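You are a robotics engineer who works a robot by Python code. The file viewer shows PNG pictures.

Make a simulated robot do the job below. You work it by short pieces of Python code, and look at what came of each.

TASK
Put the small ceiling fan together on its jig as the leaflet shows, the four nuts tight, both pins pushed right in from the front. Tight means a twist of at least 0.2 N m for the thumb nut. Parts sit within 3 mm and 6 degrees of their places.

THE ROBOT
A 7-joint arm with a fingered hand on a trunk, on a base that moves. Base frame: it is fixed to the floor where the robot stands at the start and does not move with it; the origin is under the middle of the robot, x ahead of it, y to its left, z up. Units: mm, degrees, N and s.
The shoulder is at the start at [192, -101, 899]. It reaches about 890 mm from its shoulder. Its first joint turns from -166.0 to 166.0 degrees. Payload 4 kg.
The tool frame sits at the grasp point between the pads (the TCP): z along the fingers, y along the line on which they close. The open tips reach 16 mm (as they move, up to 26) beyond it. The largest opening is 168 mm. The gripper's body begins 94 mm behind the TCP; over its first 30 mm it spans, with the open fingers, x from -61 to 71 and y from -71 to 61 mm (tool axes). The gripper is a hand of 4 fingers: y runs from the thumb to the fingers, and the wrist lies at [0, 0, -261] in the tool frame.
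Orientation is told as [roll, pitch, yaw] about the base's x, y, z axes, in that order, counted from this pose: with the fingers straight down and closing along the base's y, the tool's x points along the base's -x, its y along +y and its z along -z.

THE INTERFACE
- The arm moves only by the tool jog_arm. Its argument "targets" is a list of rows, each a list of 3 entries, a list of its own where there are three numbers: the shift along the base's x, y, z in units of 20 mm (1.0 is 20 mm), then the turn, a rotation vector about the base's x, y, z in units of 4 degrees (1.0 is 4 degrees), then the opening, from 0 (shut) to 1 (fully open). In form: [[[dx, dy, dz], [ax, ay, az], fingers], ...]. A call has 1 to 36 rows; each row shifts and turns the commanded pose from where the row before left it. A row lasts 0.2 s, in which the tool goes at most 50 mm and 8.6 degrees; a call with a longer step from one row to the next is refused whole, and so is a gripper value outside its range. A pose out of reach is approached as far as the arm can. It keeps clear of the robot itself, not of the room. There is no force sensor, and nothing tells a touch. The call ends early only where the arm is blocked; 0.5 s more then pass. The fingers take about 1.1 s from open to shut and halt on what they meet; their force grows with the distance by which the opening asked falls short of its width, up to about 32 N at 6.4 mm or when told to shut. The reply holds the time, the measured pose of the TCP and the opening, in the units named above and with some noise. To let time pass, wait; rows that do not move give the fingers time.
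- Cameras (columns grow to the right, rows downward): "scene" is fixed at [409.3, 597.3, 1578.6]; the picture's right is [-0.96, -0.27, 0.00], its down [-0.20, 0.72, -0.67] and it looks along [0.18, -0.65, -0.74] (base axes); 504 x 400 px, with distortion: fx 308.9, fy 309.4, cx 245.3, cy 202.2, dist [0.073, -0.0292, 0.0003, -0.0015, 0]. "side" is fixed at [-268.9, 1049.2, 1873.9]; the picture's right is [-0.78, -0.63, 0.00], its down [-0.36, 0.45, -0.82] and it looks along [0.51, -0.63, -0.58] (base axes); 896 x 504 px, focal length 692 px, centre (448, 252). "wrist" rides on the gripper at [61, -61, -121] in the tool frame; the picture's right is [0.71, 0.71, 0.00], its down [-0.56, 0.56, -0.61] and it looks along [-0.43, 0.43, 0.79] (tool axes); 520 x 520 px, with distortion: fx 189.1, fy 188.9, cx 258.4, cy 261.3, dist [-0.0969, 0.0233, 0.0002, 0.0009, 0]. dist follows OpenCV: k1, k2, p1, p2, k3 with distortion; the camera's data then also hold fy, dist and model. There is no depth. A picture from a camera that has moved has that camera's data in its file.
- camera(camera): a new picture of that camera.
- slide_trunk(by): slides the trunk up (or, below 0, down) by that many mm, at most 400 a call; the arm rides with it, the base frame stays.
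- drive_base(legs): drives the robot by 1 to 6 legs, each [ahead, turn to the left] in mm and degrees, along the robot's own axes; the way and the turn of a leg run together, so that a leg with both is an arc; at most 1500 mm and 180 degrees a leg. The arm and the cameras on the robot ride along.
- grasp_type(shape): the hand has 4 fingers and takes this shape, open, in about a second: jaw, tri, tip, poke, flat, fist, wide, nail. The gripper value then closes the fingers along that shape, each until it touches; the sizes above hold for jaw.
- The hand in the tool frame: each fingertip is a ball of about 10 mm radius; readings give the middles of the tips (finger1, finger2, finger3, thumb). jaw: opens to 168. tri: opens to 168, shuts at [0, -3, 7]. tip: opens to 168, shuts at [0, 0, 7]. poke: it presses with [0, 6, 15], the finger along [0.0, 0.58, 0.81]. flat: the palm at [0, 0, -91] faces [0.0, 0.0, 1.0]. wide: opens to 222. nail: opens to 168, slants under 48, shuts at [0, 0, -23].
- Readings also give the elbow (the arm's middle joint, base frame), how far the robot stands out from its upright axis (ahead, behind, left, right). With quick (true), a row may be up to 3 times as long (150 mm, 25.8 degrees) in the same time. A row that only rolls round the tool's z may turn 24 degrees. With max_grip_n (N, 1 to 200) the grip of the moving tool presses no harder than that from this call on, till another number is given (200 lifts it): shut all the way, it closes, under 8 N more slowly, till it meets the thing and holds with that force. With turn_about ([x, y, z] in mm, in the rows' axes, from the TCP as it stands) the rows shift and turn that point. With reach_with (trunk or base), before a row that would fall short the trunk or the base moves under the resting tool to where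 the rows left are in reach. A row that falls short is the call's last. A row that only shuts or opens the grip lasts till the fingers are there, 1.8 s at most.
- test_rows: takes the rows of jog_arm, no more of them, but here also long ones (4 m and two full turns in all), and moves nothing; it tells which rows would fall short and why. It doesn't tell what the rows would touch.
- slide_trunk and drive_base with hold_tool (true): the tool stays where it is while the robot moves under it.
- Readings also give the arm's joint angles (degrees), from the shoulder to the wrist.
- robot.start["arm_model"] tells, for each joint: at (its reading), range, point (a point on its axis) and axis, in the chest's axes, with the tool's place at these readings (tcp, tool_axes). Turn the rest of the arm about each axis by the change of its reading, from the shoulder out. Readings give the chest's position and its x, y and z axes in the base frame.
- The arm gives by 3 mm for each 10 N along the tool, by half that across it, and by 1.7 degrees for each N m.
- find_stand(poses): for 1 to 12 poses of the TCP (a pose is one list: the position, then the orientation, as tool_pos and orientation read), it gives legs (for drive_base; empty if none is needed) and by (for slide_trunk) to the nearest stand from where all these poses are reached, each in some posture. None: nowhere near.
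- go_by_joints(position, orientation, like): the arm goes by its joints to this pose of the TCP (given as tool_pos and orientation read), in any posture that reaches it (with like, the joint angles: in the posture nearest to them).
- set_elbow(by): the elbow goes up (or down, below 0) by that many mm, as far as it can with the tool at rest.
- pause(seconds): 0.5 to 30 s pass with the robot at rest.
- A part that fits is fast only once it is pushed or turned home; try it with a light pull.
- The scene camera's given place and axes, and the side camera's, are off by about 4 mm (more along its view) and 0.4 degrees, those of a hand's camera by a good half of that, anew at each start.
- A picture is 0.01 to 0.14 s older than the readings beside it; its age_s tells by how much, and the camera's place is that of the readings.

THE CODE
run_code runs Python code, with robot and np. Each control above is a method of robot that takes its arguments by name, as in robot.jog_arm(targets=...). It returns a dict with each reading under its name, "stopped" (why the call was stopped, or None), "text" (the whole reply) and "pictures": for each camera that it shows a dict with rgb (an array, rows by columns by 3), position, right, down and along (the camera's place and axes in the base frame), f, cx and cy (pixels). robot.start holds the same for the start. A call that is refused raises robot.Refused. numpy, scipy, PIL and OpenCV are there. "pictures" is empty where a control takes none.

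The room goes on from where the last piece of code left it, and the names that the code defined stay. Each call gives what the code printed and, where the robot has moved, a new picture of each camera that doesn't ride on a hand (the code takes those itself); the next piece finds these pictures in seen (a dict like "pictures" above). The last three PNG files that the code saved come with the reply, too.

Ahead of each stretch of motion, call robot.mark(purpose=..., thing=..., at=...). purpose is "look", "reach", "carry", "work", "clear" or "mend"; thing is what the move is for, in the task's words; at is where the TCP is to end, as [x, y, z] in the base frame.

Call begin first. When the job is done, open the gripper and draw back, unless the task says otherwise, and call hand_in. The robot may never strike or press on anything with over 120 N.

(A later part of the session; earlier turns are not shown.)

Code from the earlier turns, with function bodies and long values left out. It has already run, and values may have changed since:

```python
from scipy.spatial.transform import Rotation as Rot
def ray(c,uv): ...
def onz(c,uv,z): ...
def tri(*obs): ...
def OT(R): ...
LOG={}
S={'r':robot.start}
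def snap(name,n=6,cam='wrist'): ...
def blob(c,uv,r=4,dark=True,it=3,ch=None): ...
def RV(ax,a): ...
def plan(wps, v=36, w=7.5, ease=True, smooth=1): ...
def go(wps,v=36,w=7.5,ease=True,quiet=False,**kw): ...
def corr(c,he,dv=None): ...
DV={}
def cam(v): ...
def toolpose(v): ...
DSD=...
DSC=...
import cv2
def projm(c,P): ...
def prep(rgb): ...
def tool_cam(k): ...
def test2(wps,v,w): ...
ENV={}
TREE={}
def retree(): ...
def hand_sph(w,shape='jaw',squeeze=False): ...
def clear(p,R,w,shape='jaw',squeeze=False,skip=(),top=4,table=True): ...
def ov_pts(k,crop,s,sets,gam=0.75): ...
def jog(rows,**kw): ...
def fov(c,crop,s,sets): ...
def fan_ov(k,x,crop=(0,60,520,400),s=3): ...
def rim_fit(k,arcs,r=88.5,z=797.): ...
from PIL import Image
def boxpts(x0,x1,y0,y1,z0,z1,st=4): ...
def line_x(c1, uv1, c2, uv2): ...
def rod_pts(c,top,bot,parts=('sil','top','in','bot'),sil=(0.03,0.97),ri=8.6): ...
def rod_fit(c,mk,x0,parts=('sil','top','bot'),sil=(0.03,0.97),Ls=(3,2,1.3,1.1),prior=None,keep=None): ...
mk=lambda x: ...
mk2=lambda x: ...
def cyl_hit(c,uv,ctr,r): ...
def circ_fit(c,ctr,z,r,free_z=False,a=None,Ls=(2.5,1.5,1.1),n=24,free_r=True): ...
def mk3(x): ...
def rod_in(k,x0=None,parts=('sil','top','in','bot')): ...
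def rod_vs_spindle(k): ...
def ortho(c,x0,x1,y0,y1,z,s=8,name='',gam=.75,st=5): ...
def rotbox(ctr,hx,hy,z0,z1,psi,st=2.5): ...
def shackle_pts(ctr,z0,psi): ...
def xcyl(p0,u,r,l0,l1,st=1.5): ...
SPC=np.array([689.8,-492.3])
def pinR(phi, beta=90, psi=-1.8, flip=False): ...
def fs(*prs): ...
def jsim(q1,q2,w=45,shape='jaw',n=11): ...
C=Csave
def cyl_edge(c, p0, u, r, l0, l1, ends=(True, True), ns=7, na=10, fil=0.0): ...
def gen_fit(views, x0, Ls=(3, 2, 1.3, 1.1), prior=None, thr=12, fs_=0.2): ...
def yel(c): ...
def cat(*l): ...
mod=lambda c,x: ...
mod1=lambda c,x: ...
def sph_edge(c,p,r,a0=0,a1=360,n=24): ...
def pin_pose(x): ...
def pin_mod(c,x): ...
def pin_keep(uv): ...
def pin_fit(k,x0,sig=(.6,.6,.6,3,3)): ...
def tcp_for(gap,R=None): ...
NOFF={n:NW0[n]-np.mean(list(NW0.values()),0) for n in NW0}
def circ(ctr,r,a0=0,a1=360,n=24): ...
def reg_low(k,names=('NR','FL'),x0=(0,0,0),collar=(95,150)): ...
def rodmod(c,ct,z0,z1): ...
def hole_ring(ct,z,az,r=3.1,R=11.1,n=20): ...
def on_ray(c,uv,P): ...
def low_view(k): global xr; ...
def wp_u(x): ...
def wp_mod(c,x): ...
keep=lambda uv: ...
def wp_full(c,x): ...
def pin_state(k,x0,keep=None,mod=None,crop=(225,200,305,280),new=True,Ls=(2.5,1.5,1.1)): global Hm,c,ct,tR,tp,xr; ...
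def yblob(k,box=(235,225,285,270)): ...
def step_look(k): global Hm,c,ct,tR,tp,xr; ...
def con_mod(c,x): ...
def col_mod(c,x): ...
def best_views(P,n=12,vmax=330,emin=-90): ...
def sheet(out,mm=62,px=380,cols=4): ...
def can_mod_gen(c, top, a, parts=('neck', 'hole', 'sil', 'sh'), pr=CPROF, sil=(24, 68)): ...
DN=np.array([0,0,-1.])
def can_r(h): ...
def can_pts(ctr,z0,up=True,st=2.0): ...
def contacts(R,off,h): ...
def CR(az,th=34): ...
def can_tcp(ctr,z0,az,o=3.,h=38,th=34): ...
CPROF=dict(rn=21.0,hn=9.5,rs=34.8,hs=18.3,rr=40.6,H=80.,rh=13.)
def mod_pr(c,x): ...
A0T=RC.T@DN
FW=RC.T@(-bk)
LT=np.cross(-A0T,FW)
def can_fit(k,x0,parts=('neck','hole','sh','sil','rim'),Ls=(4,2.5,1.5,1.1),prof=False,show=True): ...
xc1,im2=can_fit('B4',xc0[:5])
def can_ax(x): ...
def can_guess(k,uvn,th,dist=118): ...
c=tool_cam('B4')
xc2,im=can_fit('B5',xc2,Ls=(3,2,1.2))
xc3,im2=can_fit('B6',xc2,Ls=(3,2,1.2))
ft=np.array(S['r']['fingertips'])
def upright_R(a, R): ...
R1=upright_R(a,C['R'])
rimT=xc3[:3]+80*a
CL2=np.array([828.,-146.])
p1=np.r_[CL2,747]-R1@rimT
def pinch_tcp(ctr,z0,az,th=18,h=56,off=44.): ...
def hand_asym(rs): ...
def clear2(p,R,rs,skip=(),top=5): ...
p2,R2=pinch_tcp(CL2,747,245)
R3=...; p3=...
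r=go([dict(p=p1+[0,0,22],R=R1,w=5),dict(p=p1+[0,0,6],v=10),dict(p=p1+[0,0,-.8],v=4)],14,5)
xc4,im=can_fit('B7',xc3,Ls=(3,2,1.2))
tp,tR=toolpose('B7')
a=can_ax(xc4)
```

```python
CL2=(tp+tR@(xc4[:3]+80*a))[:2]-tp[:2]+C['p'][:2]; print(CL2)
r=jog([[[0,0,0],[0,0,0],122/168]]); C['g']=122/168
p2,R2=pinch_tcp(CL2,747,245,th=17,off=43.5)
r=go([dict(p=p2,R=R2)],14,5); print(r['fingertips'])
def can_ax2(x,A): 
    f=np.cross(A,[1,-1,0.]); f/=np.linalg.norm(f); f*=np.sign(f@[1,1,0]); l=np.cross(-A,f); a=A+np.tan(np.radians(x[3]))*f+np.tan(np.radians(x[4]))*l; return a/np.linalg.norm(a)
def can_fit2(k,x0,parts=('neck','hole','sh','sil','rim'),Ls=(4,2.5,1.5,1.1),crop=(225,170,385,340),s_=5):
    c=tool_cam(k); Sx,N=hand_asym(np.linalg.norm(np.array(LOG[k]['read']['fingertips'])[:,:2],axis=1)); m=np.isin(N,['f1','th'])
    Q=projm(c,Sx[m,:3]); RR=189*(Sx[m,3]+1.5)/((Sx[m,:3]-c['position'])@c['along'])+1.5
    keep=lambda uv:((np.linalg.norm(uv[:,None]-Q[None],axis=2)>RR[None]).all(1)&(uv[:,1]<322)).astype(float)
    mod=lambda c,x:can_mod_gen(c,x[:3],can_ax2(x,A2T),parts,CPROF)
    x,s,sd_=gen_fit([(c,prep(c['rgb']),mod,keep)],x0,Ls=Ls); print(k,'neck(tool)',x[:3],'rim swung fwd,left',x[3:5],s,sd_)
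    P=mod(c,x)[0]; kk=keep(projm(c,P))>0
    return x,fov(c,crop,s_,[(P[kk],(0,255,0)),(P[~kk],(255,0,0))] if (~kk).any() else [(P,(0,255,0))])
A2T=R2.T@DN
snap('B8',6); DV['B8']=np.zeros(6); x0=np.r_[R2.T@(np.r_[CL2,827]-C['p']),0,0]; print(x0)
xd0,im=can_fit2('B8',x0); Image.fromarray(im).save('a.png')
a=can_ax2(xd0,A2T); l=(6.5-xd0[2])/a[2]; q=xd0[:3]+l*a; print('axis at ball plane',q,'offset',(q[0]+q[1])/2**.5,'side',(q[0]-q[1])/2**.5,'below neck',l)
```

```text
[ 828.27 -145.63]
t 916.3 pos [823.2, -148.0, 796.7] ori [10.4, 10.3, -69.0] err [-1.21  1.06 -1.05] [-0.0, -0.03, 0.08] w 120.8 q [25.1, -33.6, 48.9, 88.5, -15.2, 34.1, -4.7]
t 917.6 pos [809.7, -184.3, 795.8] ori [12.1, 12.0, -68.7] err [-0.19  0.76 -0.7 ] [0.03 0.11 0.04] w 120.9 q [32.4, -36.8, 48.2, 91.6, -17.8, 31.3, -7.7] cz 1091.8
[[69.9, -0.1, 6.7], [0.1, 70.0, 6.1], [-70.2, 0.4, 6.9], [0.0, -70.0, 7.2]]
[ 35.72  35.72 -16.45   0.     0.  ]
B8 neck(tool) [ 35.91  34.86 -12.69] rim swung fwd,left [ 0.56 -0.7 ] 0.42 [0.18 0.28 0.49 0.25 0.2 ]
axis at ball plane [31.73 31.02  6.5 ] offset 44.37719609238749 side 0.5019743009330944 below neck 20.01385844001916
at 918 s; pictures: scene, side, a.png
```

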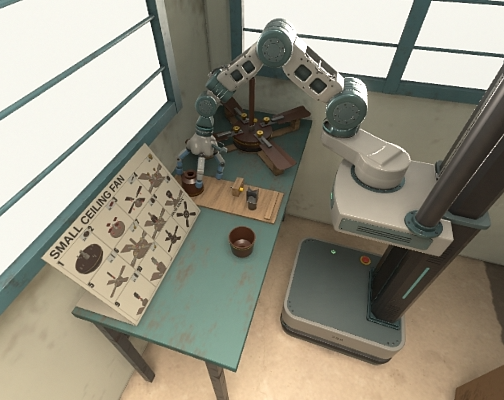

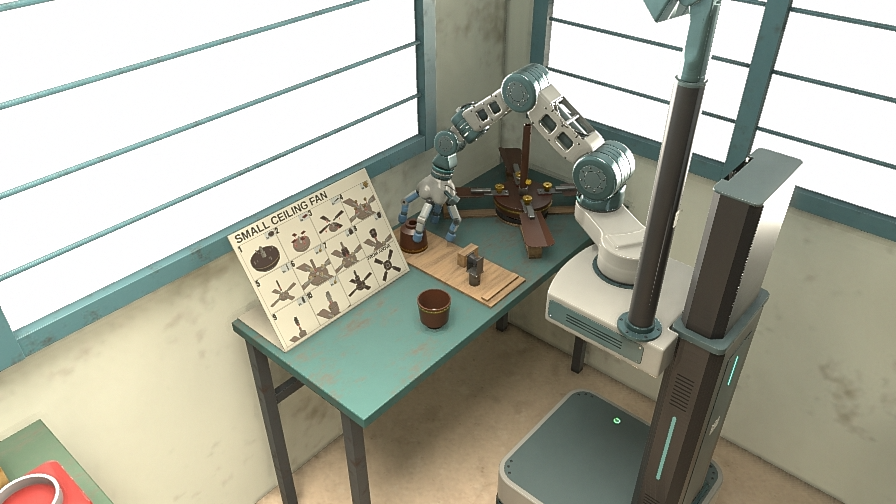

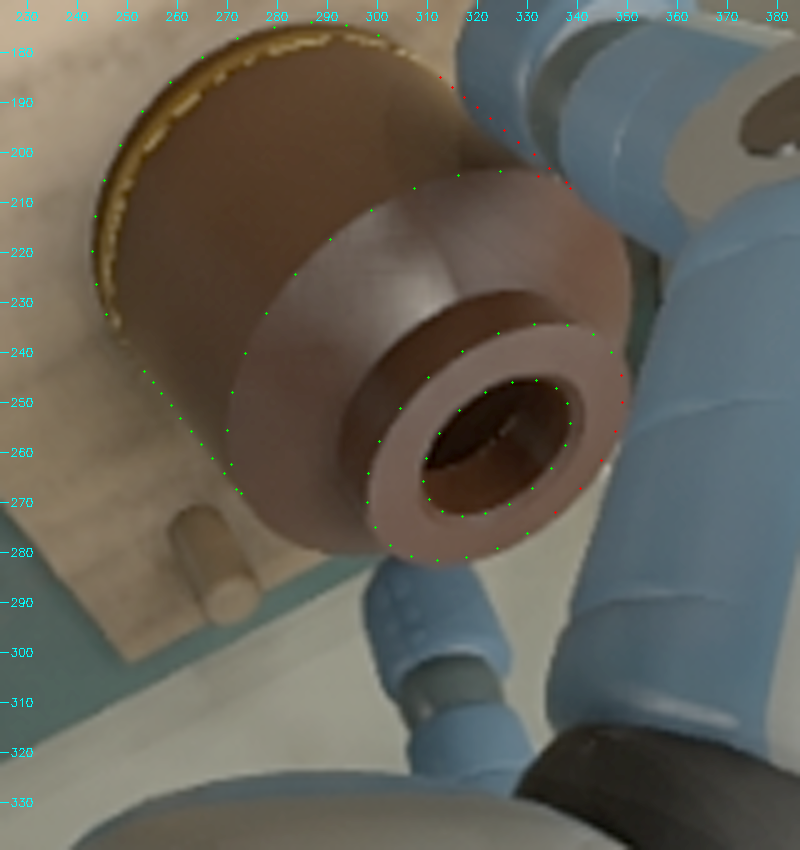

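```python
fwd=-np.array([np.cos(np.radians(245)),np.sin(np.radians(245)),0])
r=go([dict(d=fwd*1.5+[0,0,-5.5])],4,5,quiet=True)
r=jog([[[0,0,0],[0,0,0],84/168]],max_grip_n=8); C['g']=84/168; print(S['r']['fingertips'])
snap('B9',6); DV['B9']=np.zeros(6); x0=xd0.copy(); x0[:3]+=R2.T@(-fwd*1.5+[0,0,5.5])
xd1,im=can_fit2('B9',x0); Image.fromarray(im).save('a.png')
def pinch_info(x):
    a=can_ax2(x,A2T); l=(6.5-x[2])/a[2]; q=x[:3]+l*a; ft=np.array(S['r']['fingertips']); print('offset %.1f line %.1f side %.1f below neck %.1f'%((q[0]+q[1])/2**.5,(ft[0,0]+ft[1,1])/2/2**.5,(q[0]-q[1])/2**.5,l),'ball-axis',[round(float(np.linalg.norm(np.cross(f-x[:3],a))),1) for f in ft])
pinch_info(xd1)
```

```text
t 920.1 pos [808.3, -184.5, 792.1] ori [12.1, 12.1, -68.7] err [-2.22 -0.8   1.1 ] [0.12, 0.15, 0.04] w 89.8 q [32.2, -36.6, 49.1, 91.4, -17.8, 30.7, -7.9]
[[61.2, 0.4, 7.0], [1.0, 59.2, 6.9], [-51.3, -0.1, 7.4], [0.1, -50.8, 6.7]]
B9 neck(tool) [ 31.51  33.78 -19.74] rim swung fwd,left [ 0.62 -0.61] 0.42 [0.24 0.32 0.57 0.24 0.23]
offset 38.5 line 42.6 side -1.9 below neck 27.3 ball-axis [45.2, 39.5, 79.2, 80.8]
at 920 s; pictures: scene, side, a.png
```

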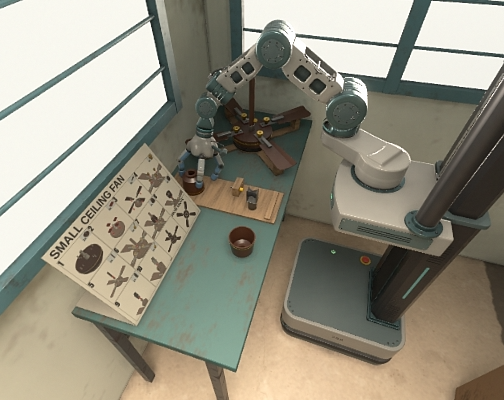

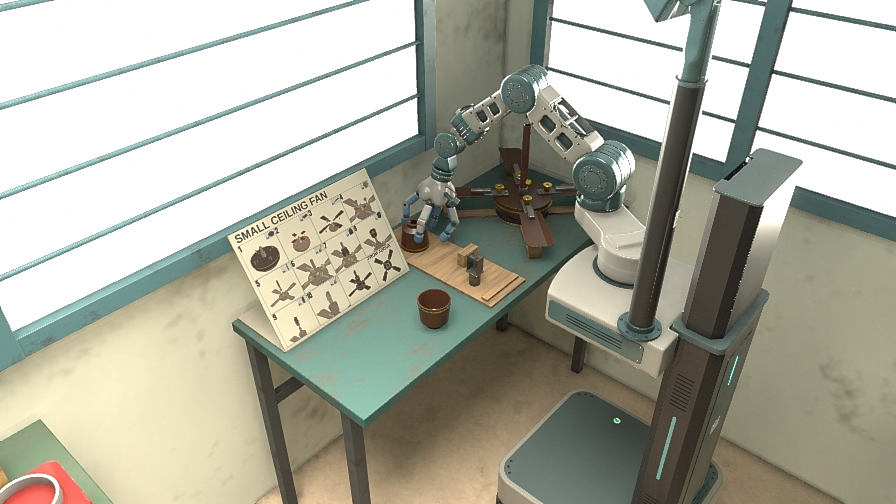

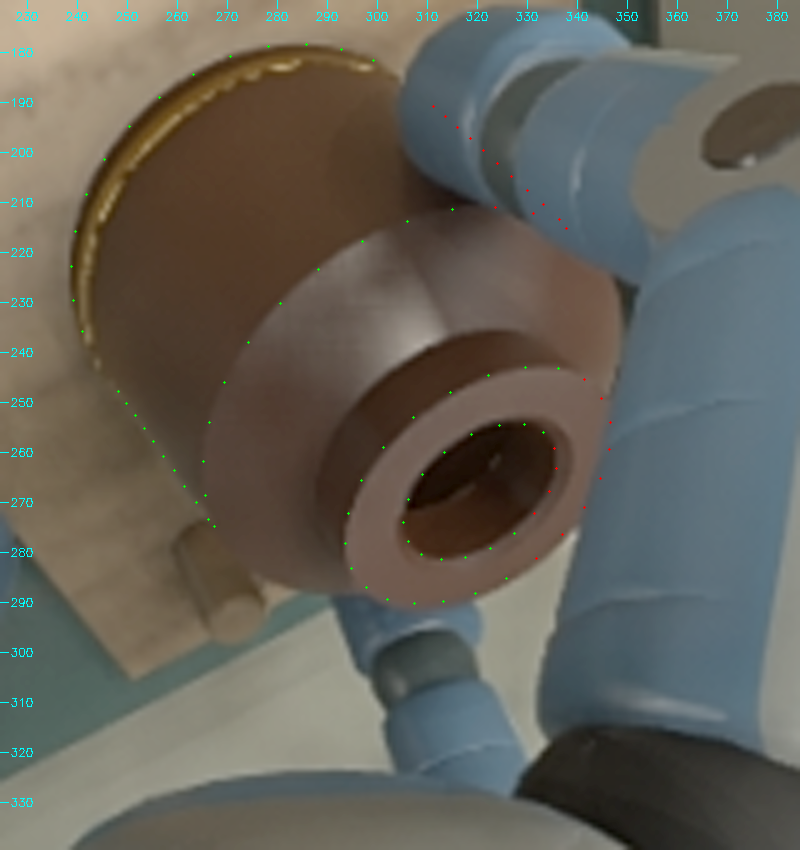

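```python
CPROF={k:v*0.973 for k,v in CPROF.items()}; print(CPROF)
tc=tool_cam('B9')['position']; x0=xd1.copy(); x0[:3]=tc+(x0[:3]-tc)*.973
xd1,im=can_fit2('B9',x0); pinch_info(xd1)
r=jog([[[0,0,0],[0,0,0],116/168]]); C['g']=116/168
r=go([dict(d=-fwd*8.0+[0,0,2.5])],5,5); print(r['fingertips'])
snap('Ba',6); DV['Ba']=np.zeros(6); x0=xd1.copy(); x0[:3]+=R2.T@(fwd*8-[0,0,2.5])
xd2,im=can_fit2('Ba',x0); pinch_info(xd2); Image.fromarray(im).save('a.png')
```

```text
{'rn': 20.433, 'hn': 9.2435, 'rs': np.float64(34.60277004953567), 'hs': np.float64(17.11419938577402), 'rr': np.float64(40.972850284415955), 'H': 77.84, 'rh': np.float64(11.79262721008882)}
B9 neck(tool) [ 32.43  31.12 -22.81] rim swung fwd,left [ 0.71 -0.68] 0.42 [0.26 0.34 0.65 0.28 0.25]
offset 36.4 line 42.6 side 0.6 below neck 30.5 ball-axis [43.0, 42.2, 78.5, 77.9]
t 921.3 pos [809.7, -185.0, 789.5] ori [12.1, 12.0, -68.8] err [-0.82 -1.3  -1.5 ] [0.03, 0.11, -0.06] w 114.1 q [32.2, -36.6, 49.1, 91.3, -17.7, 30.7, -7.9]
t 922.2 pos [806.4, -190.7, 792.0] ori [12.1, 12.0, -68.8] err [-0.74  0.25 -1.5 ] [ 0.03  0.11 -0.06] w 114.2 q [32.9, -36.7, 48.5, 92.2, -17.8, 30.6, -8.5] cz 1091.8
[[66.8, -0.4, 5.3], [0.3, 67.2, 7.1], [-67.2, 0.0, 7.0], [-0.1, -67.3, 7.6]]
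Ba neck(tool) [ 35.31  37.26 -19.61] rim swung fwd,left [ 0.87 -0.44] 0.34 [0.19 0.29 0.49 0.21 0.2 ]
offset 43.8 line 47.4 side -1.6 below neck 27.2 ball-axis [49.2, 45.9, 98.8, 100.5]
at 922 s; pictures: scene, side, a.png
```

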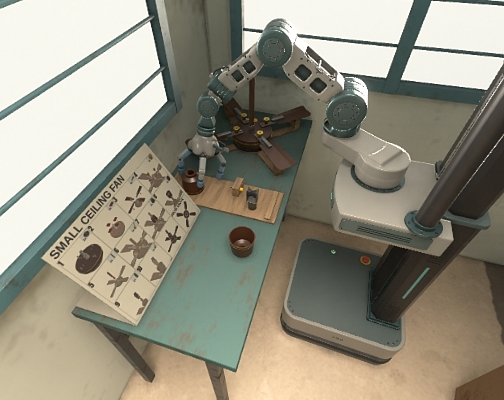

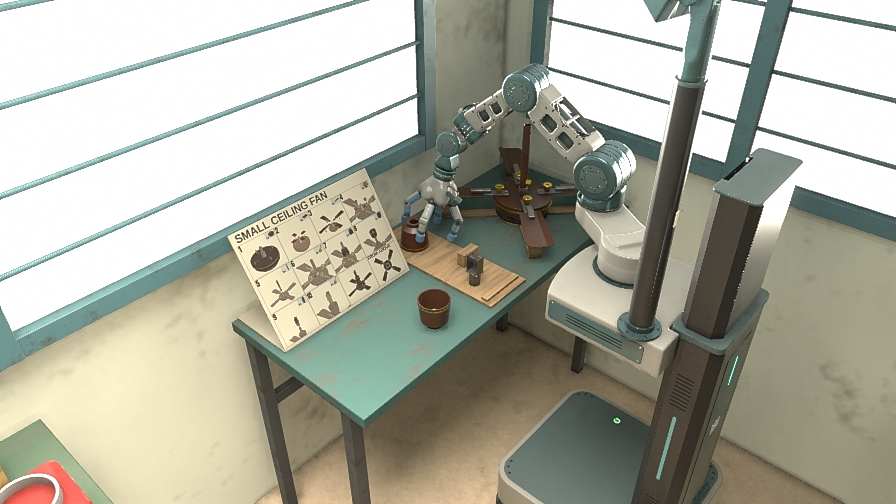

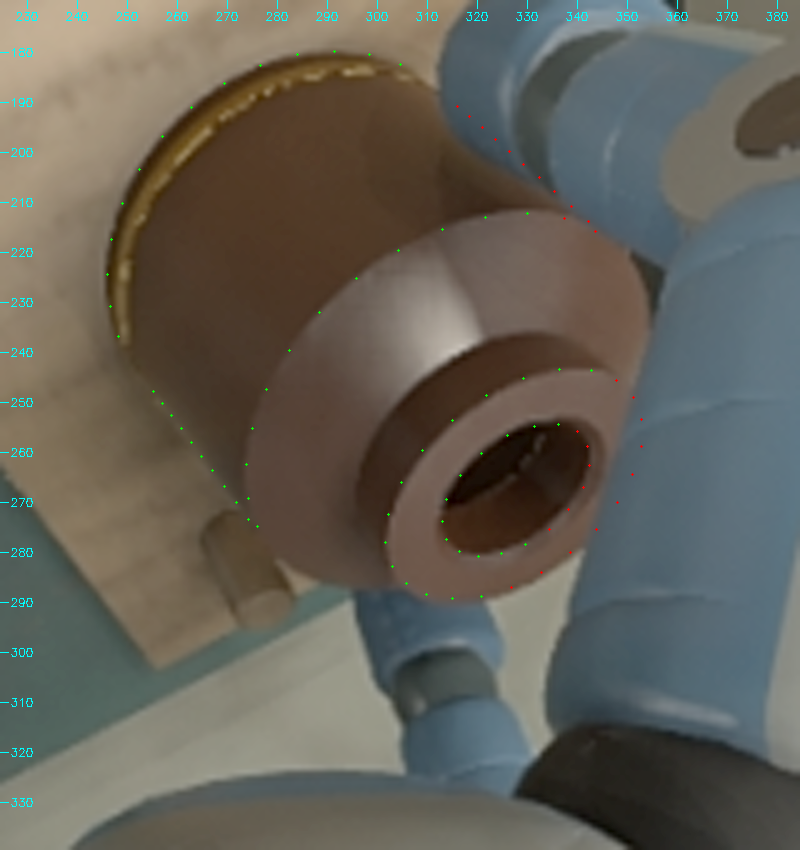

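```python
d=R2@np.array([-1,1,0])/2**.5*1.5-fwd*1.8+[0,0,1.0]
r=go([dict(d=d)],5,5,quiet=True)
r=jog([[[0,0,0],[0,0,0],84/168]],max_grip_n=8); C['g']=84/168; print(S['r']['fingertips'])
snap('Bb',6); DV['Bb']=np.zeros(6); x0=xd2.copy(); x0[:3]+=R2.T@(-d-fwd*3)
xd3,im=can_fit2('Bb',x0); pinch_info(xd3); Image.fromarray(im).save('a.png')
```

```text
t 927.9 pos [807.8, -192.6, 793.6] ori [12.2, 12.1, -68.7] err [ 0.06  0.61 -0.9 ] [0.16, 0.06, 0.02] w 91.8 q [33.0, -36.5, 48.4, 92.0, -17.9, 30.9, -8.7]
[[60.7, 0.1, 6.7], [-0.5, 62.2, 7.0], [-47.9, -0.2, 6.1], [-0.2, -51.0, 6.5]]
Bb neck(tool) [ 35.91  35.9  -18.31] rim swung fwd,left [ 0.68 -0.45] 0.36 [0.25 0.37 0.67 0.24 0.23]
offset 43.5 line 43.5 side -0.2 below neck 25.8 ball-axis [43.0, 44.1, 81.6, 84.7]
at 928 s; pictures: scene, side, a.png
```

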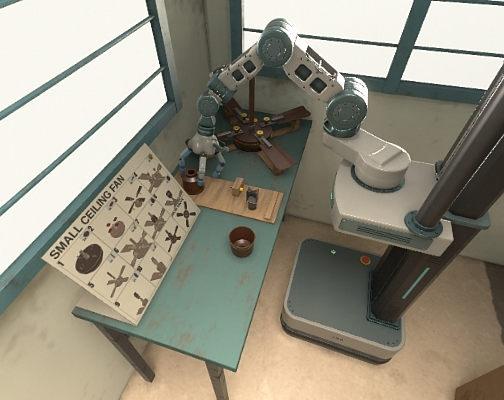

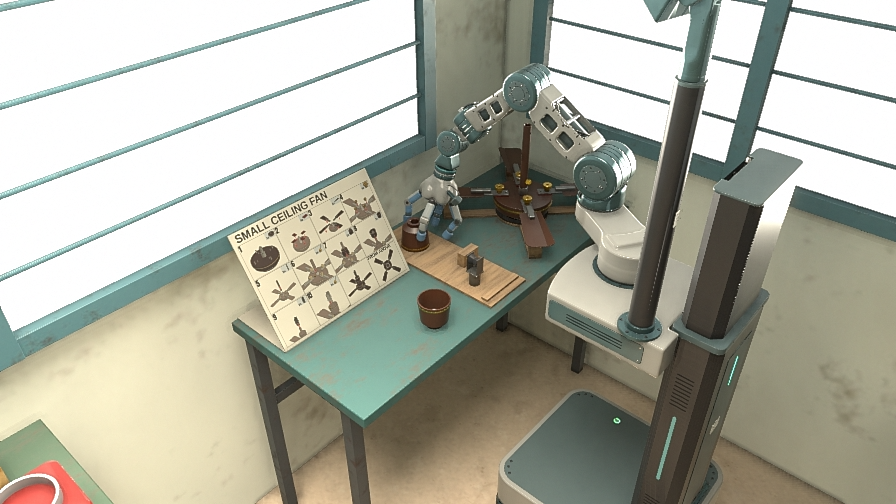

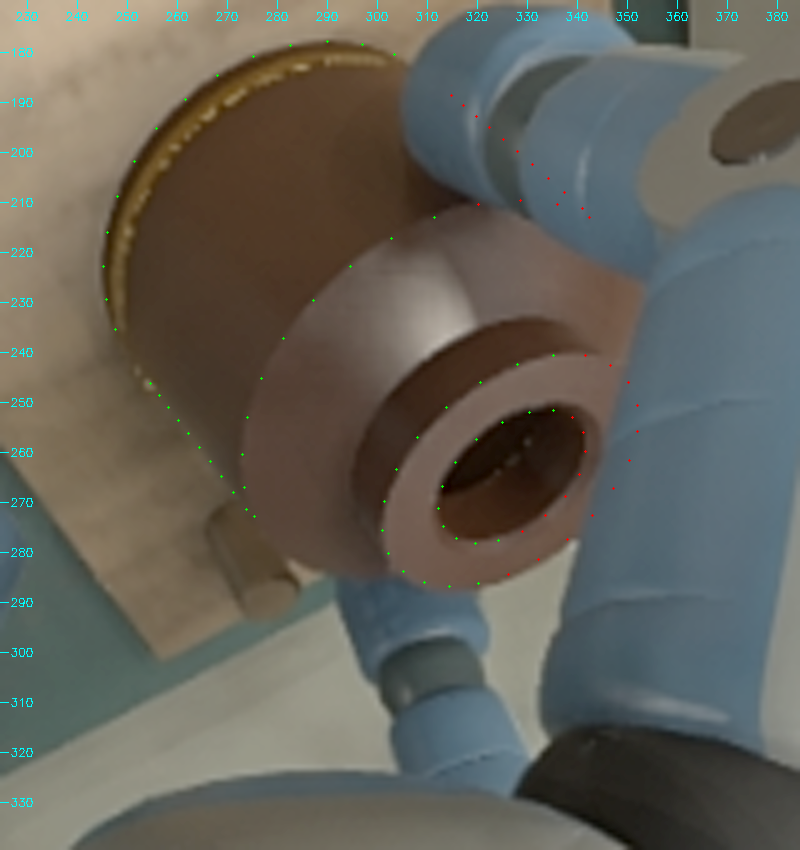

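```python
robot.mark(purpose='carry',thing='lower canopy',at=[661,-461,858])
r=go([dict(d=[0,0,22],v=9)],9,6); print(r['fingertips'])
snap('Bc',6); DV['Bc']=np.zeros(6); xd4,im2=can_fit2('Bc',xd3); pinch_info(xd4); Image.fromarray(np.hstack([im,im2])).save('a.png')
```

```text
t 929.3 pos [806.5, -191.4, 815.1] ori [12.0, 12.0, -68.8] err [-1.24  1.81 -1.4 ] [-0.01  0.21 -0.04] w 91.8 q [32.9, -36.5, 45.2, 92.7, -18.3, 33.3, -7.7] cz 1091.8
[[60.7, 0.1, 6.7], [-0.5, 62.2, 7.0], [-47.9, -0.2, 6.1], [-0.2, -51.0, 6.5]]
Bc neck(tool) [ 36.18  35.6  -18.85] rim swung fwd,left [ 0.98 -0.68] 0.44 [0.39 0.56 1.11 0.44 0.36]
offset 43.5 line 43.5 side 0.1 below neck 26.4 ball-axis [42.8, 44.4, 81.8, 84.7]
at 929 s; pictures: scene, side, a.png
```

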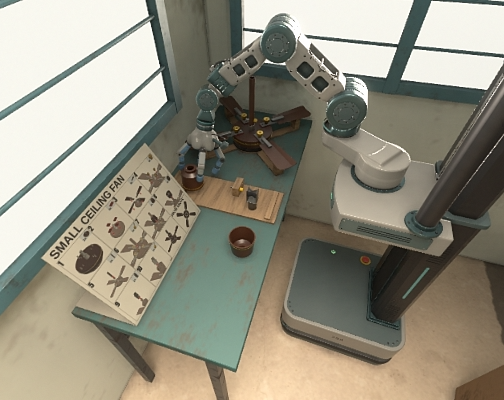

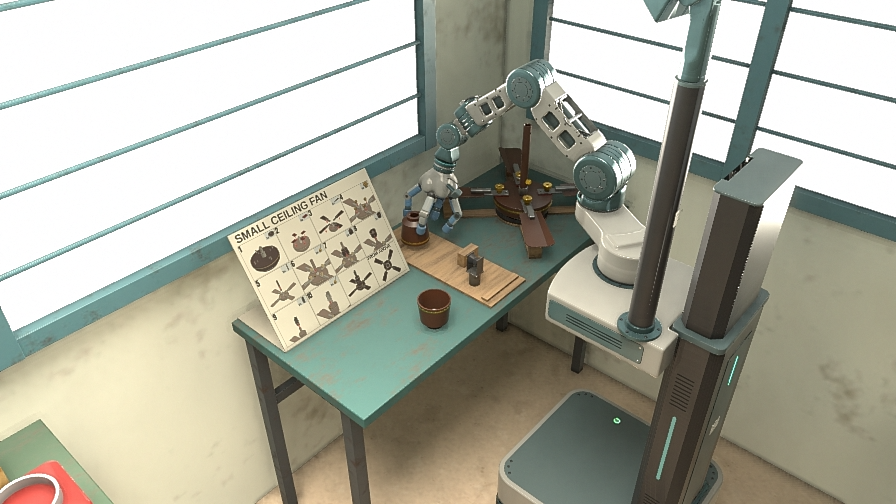

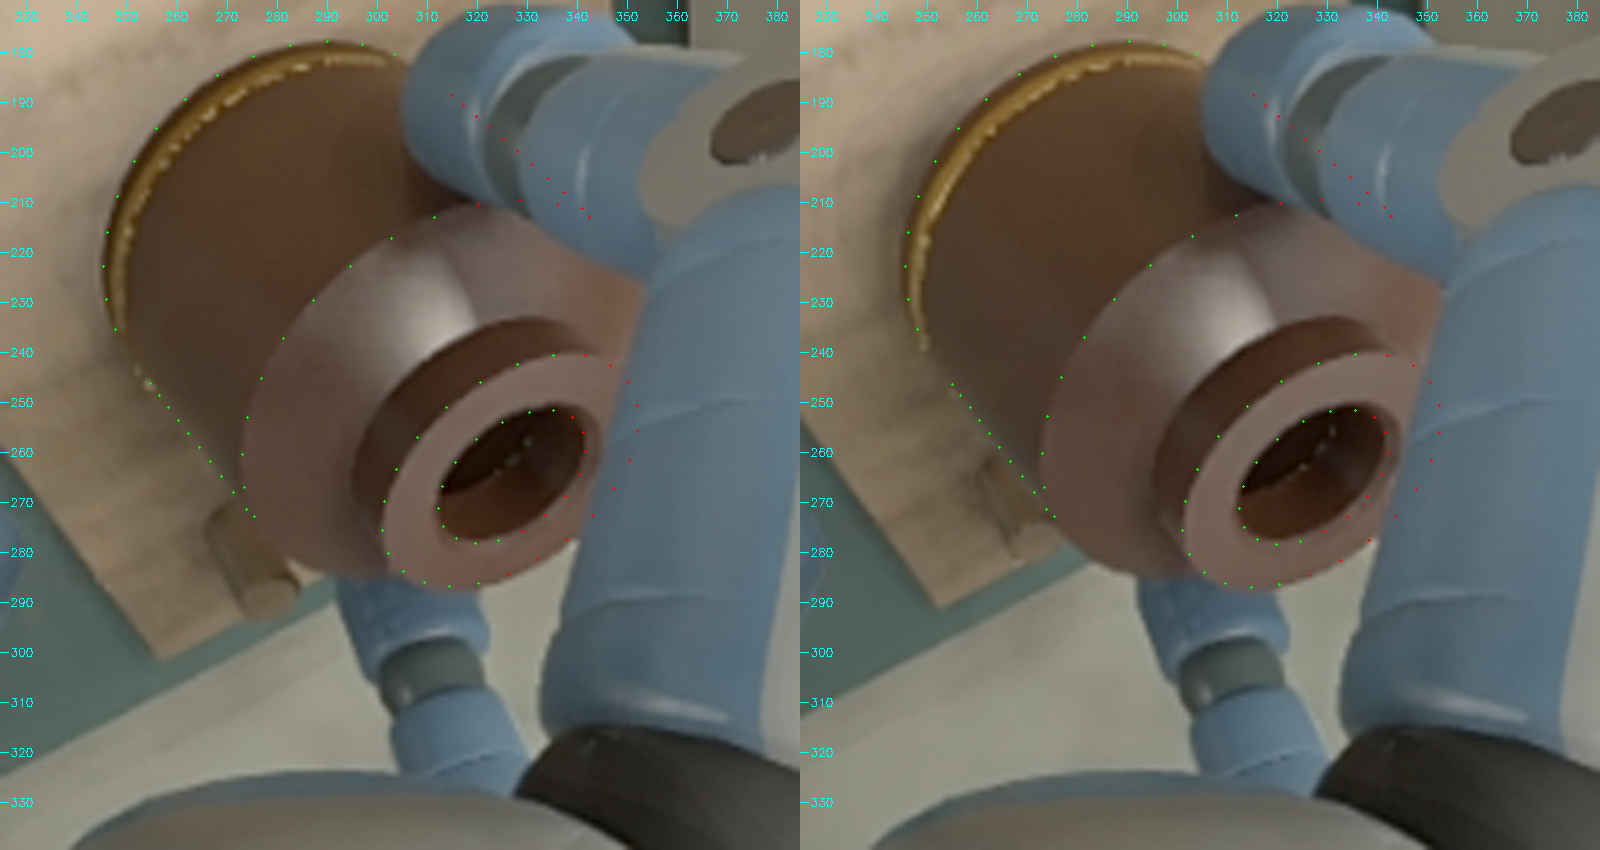

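```python
NT=np.array([36.0,35.8,-18.5]); AT=can_ax2(xd3,A2T)*0+A2T
R3=CR(133,17)
def tcp_can(xy,rimz,R): return np.r_[xy,rimz]-R@(NT+77.8*AT)
hv=tcp_can(SPC+[68,34],1048,R3); print(hv,tcp_can(SPC,809,R3))
wps=[dict(d=[-3,-6,35],v=16),dict(p=tcp_can([800,-260],930,CR(205,17)),R=CR(205,17)),dict(p=tcp_can([775,-400],1040,CR(148,17)),R=CR(148,17)),dict(p=hv,R=R3,v=16)]
rows,seq=plan(wps,22,5.5); print(len(rows))
worst={}
for p,R,g in seq:
    for d_,k,n in clear2(p,R,[61,61,50,50],skip=('canL','spindle'),top=9):
        if k not in worst or d_<worst[k][0]: worst[k]=(d_,k,n)
    W=can_pts((0,0),0,st=8)[::3]+(p+R@(NT+77.8*AT))
    for k,t in TREE.items():
        if k in('canL',): continue
        d_=t.query(W)[0].min(); kk='can-'+k
        if kk not in worst or d_<worst[kk][0]: worst[kk]=(round(d_,1),kk)
print(sorted(worst.values())[:8])
test2(wps+[dict(p=tcp_can(SPC,1044,R3)),dict(p=tcp_can(SPC,809,R3))],30,7)
print('seat',clear2(tcp_can(SPC,809,R3),R3,[61,61,49,49],skip=('spindle',)),clear2(tcp_can(SPC,809,R3),R3,[68]*4,skip=('spindle',)))
c=tool_cam('Bc'); print('rod top px',projm(c,R3.T@(np.r_[SPC,1034]-hv)),'rod base',projm(c,R3.T@(np.r_[SPC,834]-hv)))
```

```text
[ 728.27 -426.84 1093.26] [ 660.27 -460.84  854.26]
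25
[(np.float64(23.8), 'can-peg'), (np.float64(28.2), 'can-rod'), (42.2, 'bladeFL', 'f3'), (45.4, 'peg', 'f2'), (47.9, 'table', 'f3'), (54.0, 'postFL', 'f3'), (58.4, 'rod', 'f3'), (np.float64(58.9), 'can-leafside')]
31 rows
every row is in reach
fingertips at the last pose, as now bent (base frame): [[721.0, -463.0, 860.0], [658.0, -523.0, 860.0], [614.0, -461.0, 838.0], [664.0, -411.0, 837.0]]
seat [(7.5, 'rod', 'palm'), (11.7, 'nutNL', 'th'), (16.1, 'pinL', 'f2'), (16.9, 'motor', 'th'), (18.0, 'nutNR', 'f2')] [(7.5, 'rod', 'palm'), (16.3, 'nutNR', 'f2'), (16.4, 'nutFL', 'f1'), (16.5, 'motor', 'th'), (21.5, 'pinL', 'f1')]
rod top px [[259.13 269.21]] rod base [[230.75 209.79]]
at 931 s; pictures: scene, side
```

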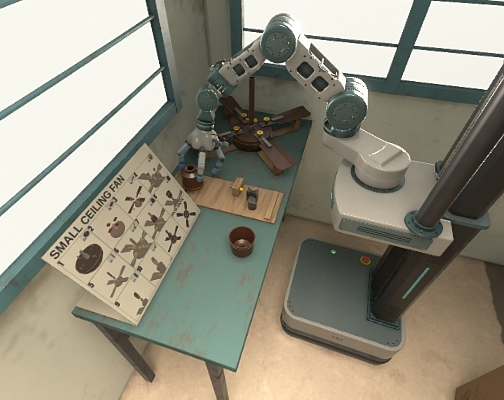

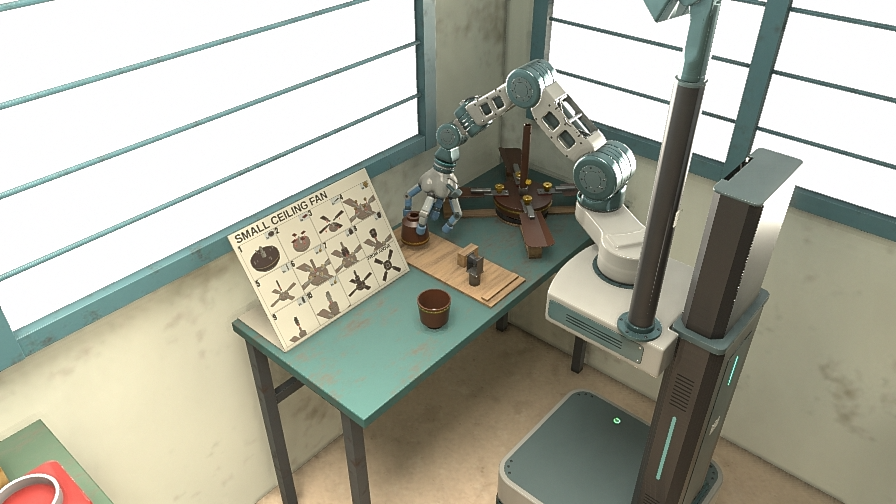

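```python
hv=tcp_can(SPC+[74,26],1048,R3)
wps=[dict(d=[-3,-6,35],v=16),dict(p=tcp_can([802,-260],930,CR(205,17)),R=CR(205,17)),dict(p=tcp_can([780,-405],1040,CR(148,17)),R=CR(148,17)),dict(p=hv,R=R3,v=16)]
r=go(wps,22,5.5); print(r['fingertips'])
snap('Bd',8); DV['Bd']=np.zeros(6); xd5,im2=can_fit2('Bd',xd3,crop=(170,140,385,340)); pinch_info(xd5); Image.fromarray(im2).save('a.png')
```

```text
t 938.9 pos [732.4, -433.8, 1092.1] ori [12.0, 11.8, 179.3] err [-1.87  1.04 -1.16] [0.2  0.13 0.06] w 91.5 q [31.6, -24.2, 5.4, 93.0, 25.0, 66.0, 57.7] cz 1089.3
[[60.7, 0.1, 6.7], [-0.5, 62.2, 7.0], [-47.9, -0.2, 6.1], [-0.2, -51.0, 6.5]]
Bd neck(tool) [ 35.95  35.84 -18.85] rim swung fwd,left [ 1.31 -3.01] 0.57 [0.45 0.58 0.94 0.42 0.4 ]
offset 43.6 line 43.5 side -1.3 below neck 26.4 ball-axis [44.1, 42.9, 81.1, 85.9]
at 939 s; pictures: scene, side, a.png
```

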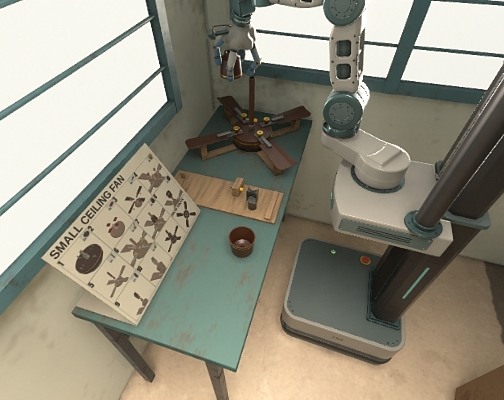

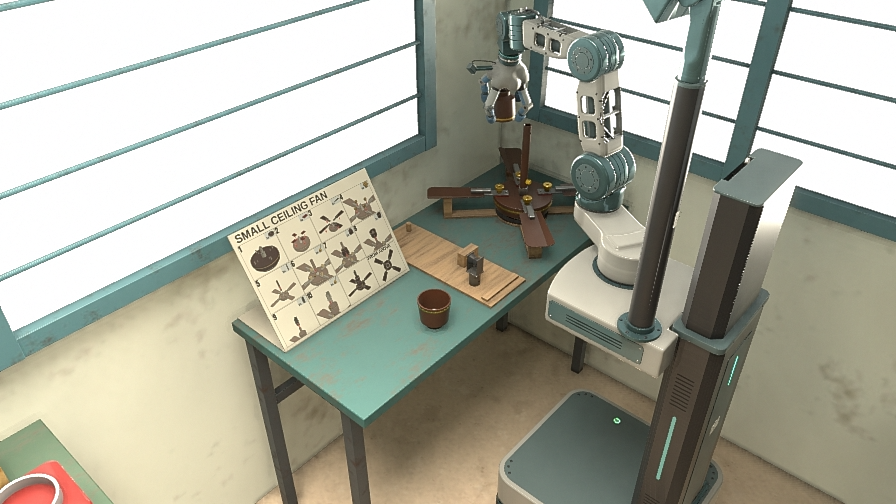

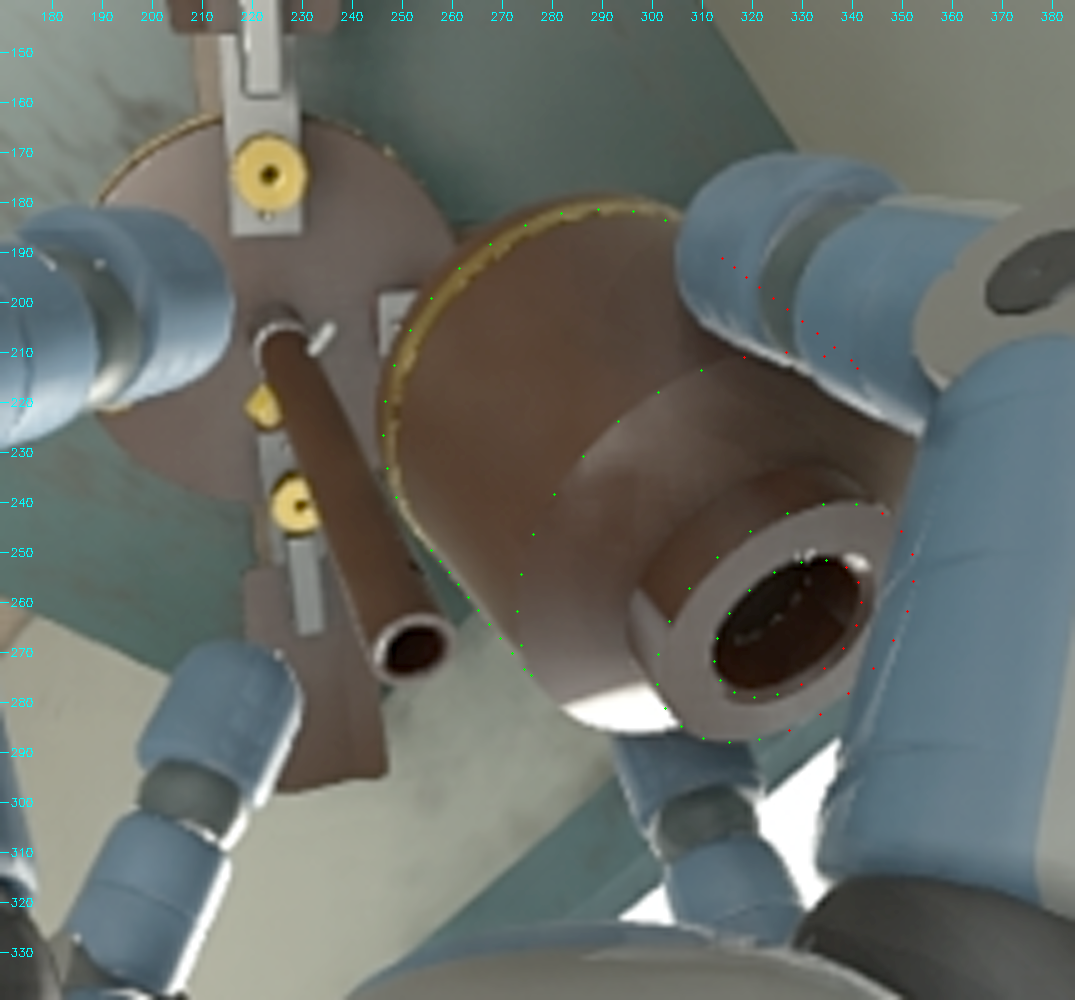

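```python
c=cam('Bd'); tp,tR=toolpose('Bd')
def nut_ctr(c,n,z=836.8):
    p=np.r_[SPC+NOFF[n],z]; uv=blob(c,projm(c,p)[0],2.8,it=4); return uv
for n in ('FL','NR'): uv=nut_ctr(c,n); print(n,uv,onz(c,uv,836.8)[:2]-NOFF[n])
def top_mod(c,x): return cat(circ(x[:3],8.45,0,360,20),(lambda a:circ(x[:3],11.1,a+95,a+265,12))(np.degrees(np.arctan2(*(c['position']-x[:3])[1::-1]))))
x0=onz(c,(252.8,269),1034); print('top by z',x0,'cam',c['position'])
xt,s,sd_=gen_fit([(c,prep(c['rgb']),top_mod,None)],x0,Ls=(1.4,1.1,1.1)); print('free fit',xt,s,sd_,projm(c,xt))
cs=corr(LOG['sd37'],np.zeros(6),DSD); cc=corr(LOG['sc37'],np.zeros(6),DSC)
for nm,cf,uv in (('side',cs,(527.2,124.4)),('scene',cc,(251.6,77.2))):
    off=np.mean([projm(cf,np.r_[SPC+NOFF[n],836.8])[0]-blob(cf,projm(cf,np.r_[SPC+NOFF[n],836.8])[0],1.6,it=4) for n in ('NL','FL','NR')],0)
    b=blob(cf,uv,2.8); print(nm,off,b,tri((cf,b+off),(c,projm(c,xt)[0])))
Image.fromarray(np.hstack([ov_pts('Bd',(205,160,275,285),8,[(top_mod(c,xt)[0],(0,255,0)),(circ((*SPC,834),13)[0],(255,0,0))]+[(circ((*(SPC+NOFF[n]),836.8),13)[0],(255,0,0)) for n in NOFF]),np.pad(ortho(c,650,730,-532,-452,857,10,'Bd'),((0,200),(0,0),(0,0)))])).save('a.png')
```

```text
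FL [223.37 174.47] [ 689.69 -492.09]
NR [231.61 240.02] [ 692.49 -494.54]
top by z [ 691.62 -491.25 1034.  ] cam [ 772.62 -352.49 1209.44]
free fit [ 681.35 -507.54 1013.06] 0.54 [3.28 5.23 6.85] [[252.38 269.22]]
side [0.06 0.25] [527.51 124.81] (array([ 689.88, -493.04, 1031.52]), [0.1, 0.1])
scene [ 0.09 -1.14] [251.44  78.22] (array([ 691.12, -491.28, 1032.78]), [0.7, 0.7])
at 939 s; pictures: a.png
```

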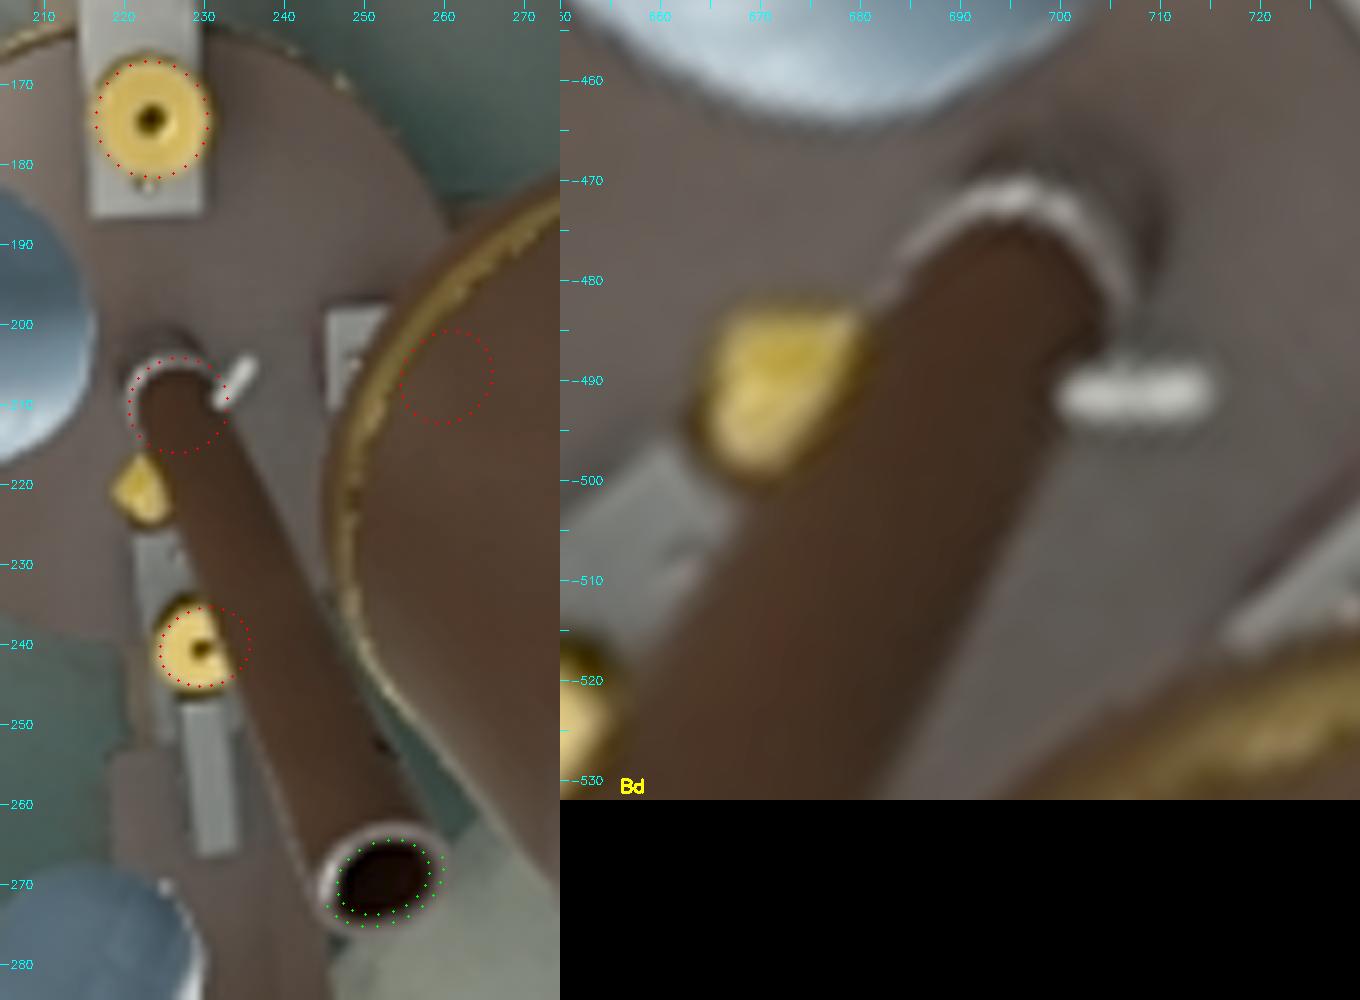

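```python
import inspect
snap('Be',6); DV['Be']=np.zeros(6)
from PIL import Image
a=cv2.resize(LOG['Be']['rgb'],None,fx=2,fy=2,interpolation=cv2.INTER_CUBIC); Image.fromarray(a).save('a.png')
cs=snap('Bes',4,'scene'); cd=snap('Bed',4,'side')
print(projm(corr(cs,np.zeros(6),DSC),[np.r_[SPC,1033],np.r_[SPC,809]]),projm(corr(cd,np.zeros(6),DSD),[np.r_[SPC,1033],np.r_[SPC,809]]))
Image.fromarray(cv2.resize(cs['rgb'],None,fx=2,fy=2,interpolation=cv2.INTER_CUBIC)).save('b.png')
Image.fromarray(cd['rgb']).save('c.png')
print(toolpose('Be'), toolpose('Bd'))
```

```text
[[252.07  76.79]
 [251.27 128.64]] [[527.46 124.69]
 [522.63 193.37]]
(array([ 734.13, -433.9 , 1092.91]), array([[ 0.98, -0.05,  0.2 ],
       [-0.01, -0.98, -0.21],
       [ 0.21,  0.2 , -0.96]])) (array([ 734.03, -433.69, 1093.4 ]), array([[ 0.98, -0.06,  0.2 ],
       [-0.01, -0.98, -0.21],
       [ 0.21,  0.2 , -0.96]]))
at 942 s; pictures: a.png, b.png, c.png
```

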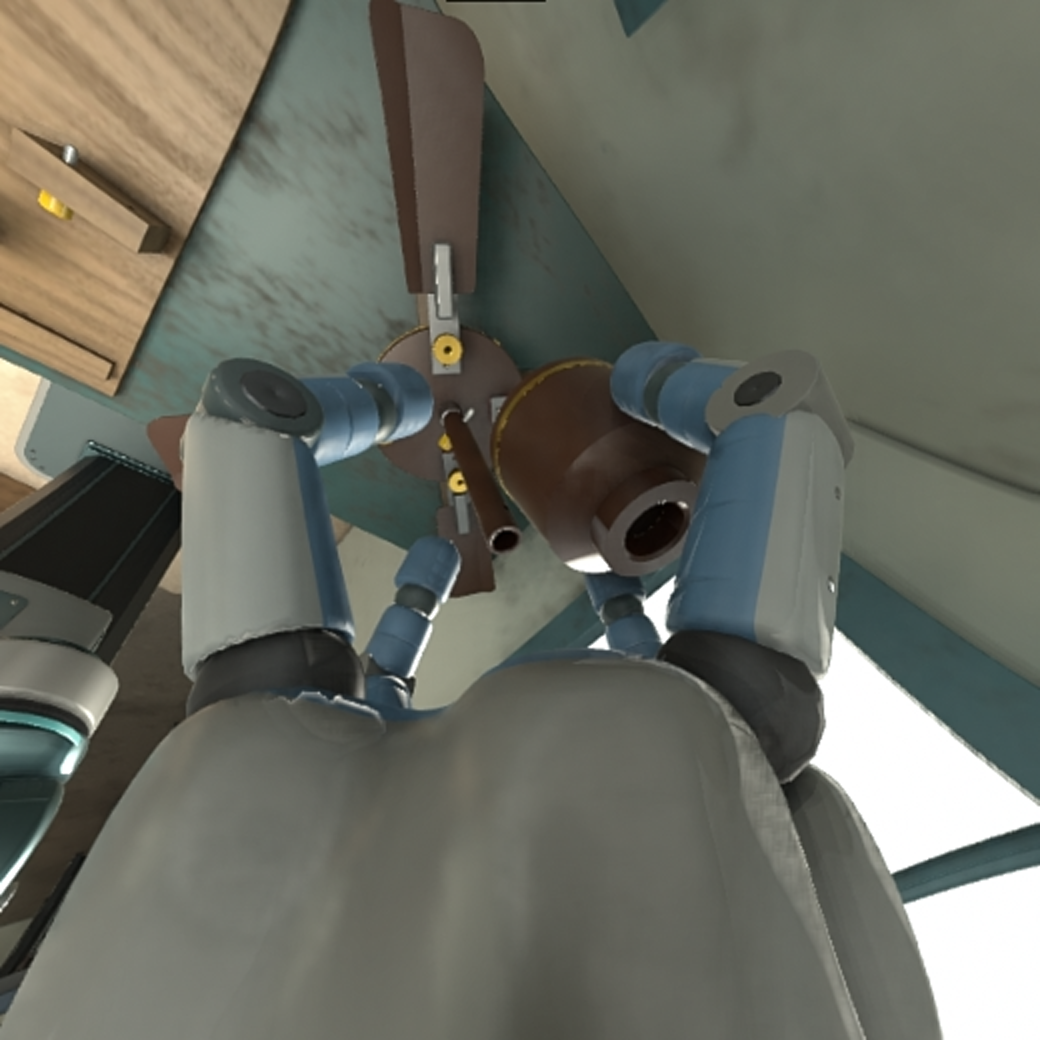

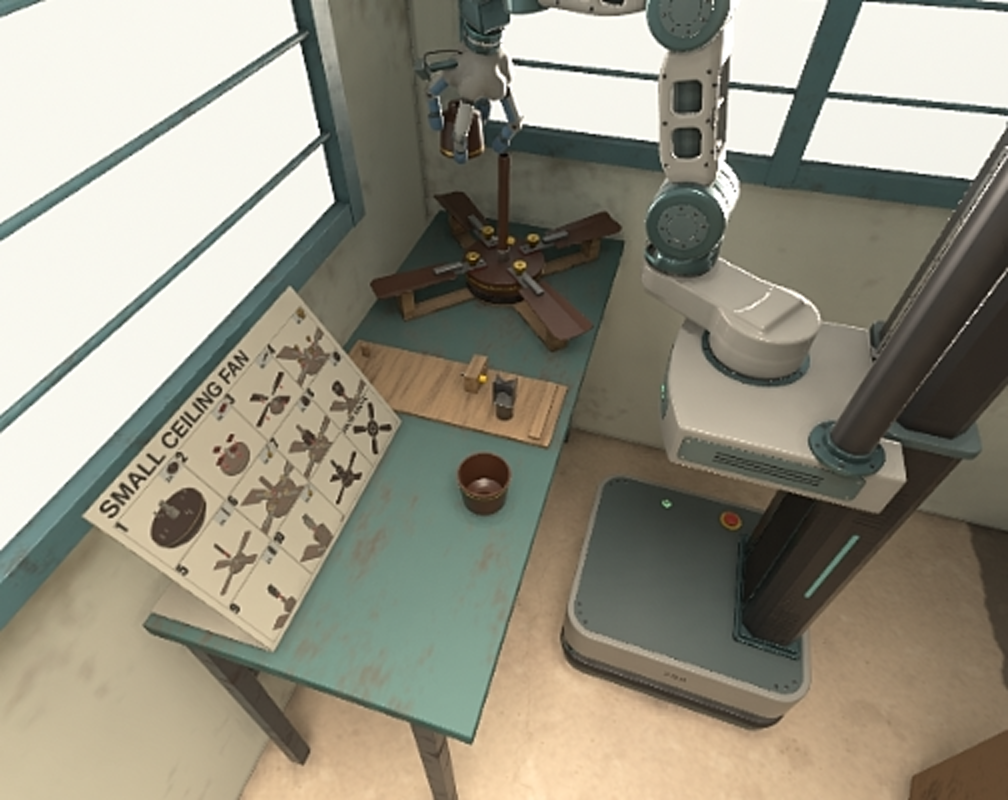

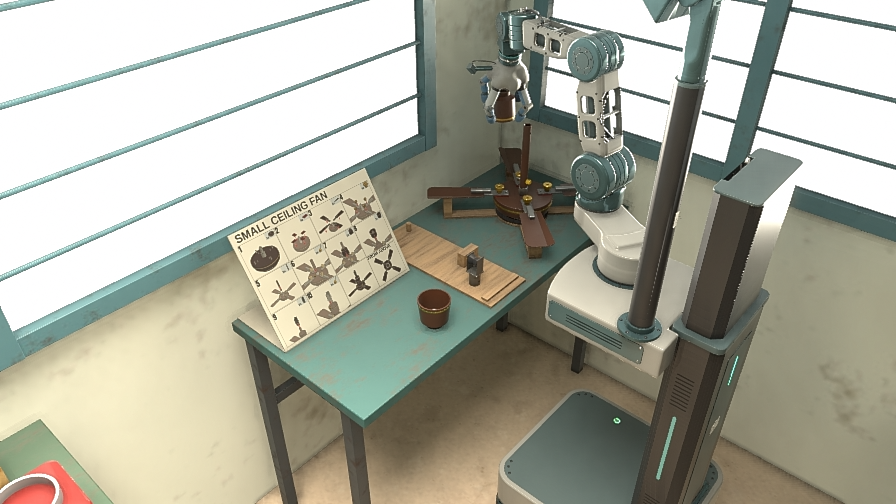

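```python
k='Be'; c=cam(k); tp,Rt=toolpose(k)
xe,im1=can_fit2(k,xd3)
xr_,P=reg_low(k,names=('NR','FL')) if False else (None,None)
print(NOFF)
for n in NOFF:
    print(n,projm(c,np.r_[SPC+NOFF[n],836.8])[0])
def mod(c,x): return cat(circ(np.r_[x[:2],x[2]],11.1,0,360,24))
x,s,sd_=gen_fit([(c,prep(c['rgb']),mod,None)],[690.5,-492.1,1032.5],Ls=(2,1.4,1.1),prior=(np.array([690.5,-492.1,1032.5]),np.array([10,10,.05])))
print(x,s,sd_)
im2=ov_pts(k,(200,150,290,290),8,[(mod(c,x)[0],(0,255,0))])
neck=tp+Rt@xe[:3]; print('neck',neck,'axis',Rt@can_ax2(xe,A2T),'delta',x-neck)
Image.fromarray(im1).save('a.png'); Image.fromarray(im2).save('b.png')
```

```text
Be neck(tool) [ 35.97  35.8  -18.9 ] rim swung fwd,left [ 1.35 -3.04] 0.56 [0.46 0.57 0.93 0.41 0.41]
{'NR': array([-52.62, -49.41]), 'NL': array([-49.32,  52.94]), 'FR': array([ 49.28, -52.68]), 'FL': array([52.66, 49.15])}
NR [230.   240.48]
NL [191.07 215.39]
FR [260.21 206.73]
FL [223.39 174.48]
[ 688.24 -494.52 1032.48] 1.22 [2.54 3.04 0.44]
neck [ 763.63 -465.31 1125.73] axis [-0.02 -0.05 -1.  ] delta [-75.39 -29.21 -93.25]
at 942 s; pictures: a.png, b.png
```

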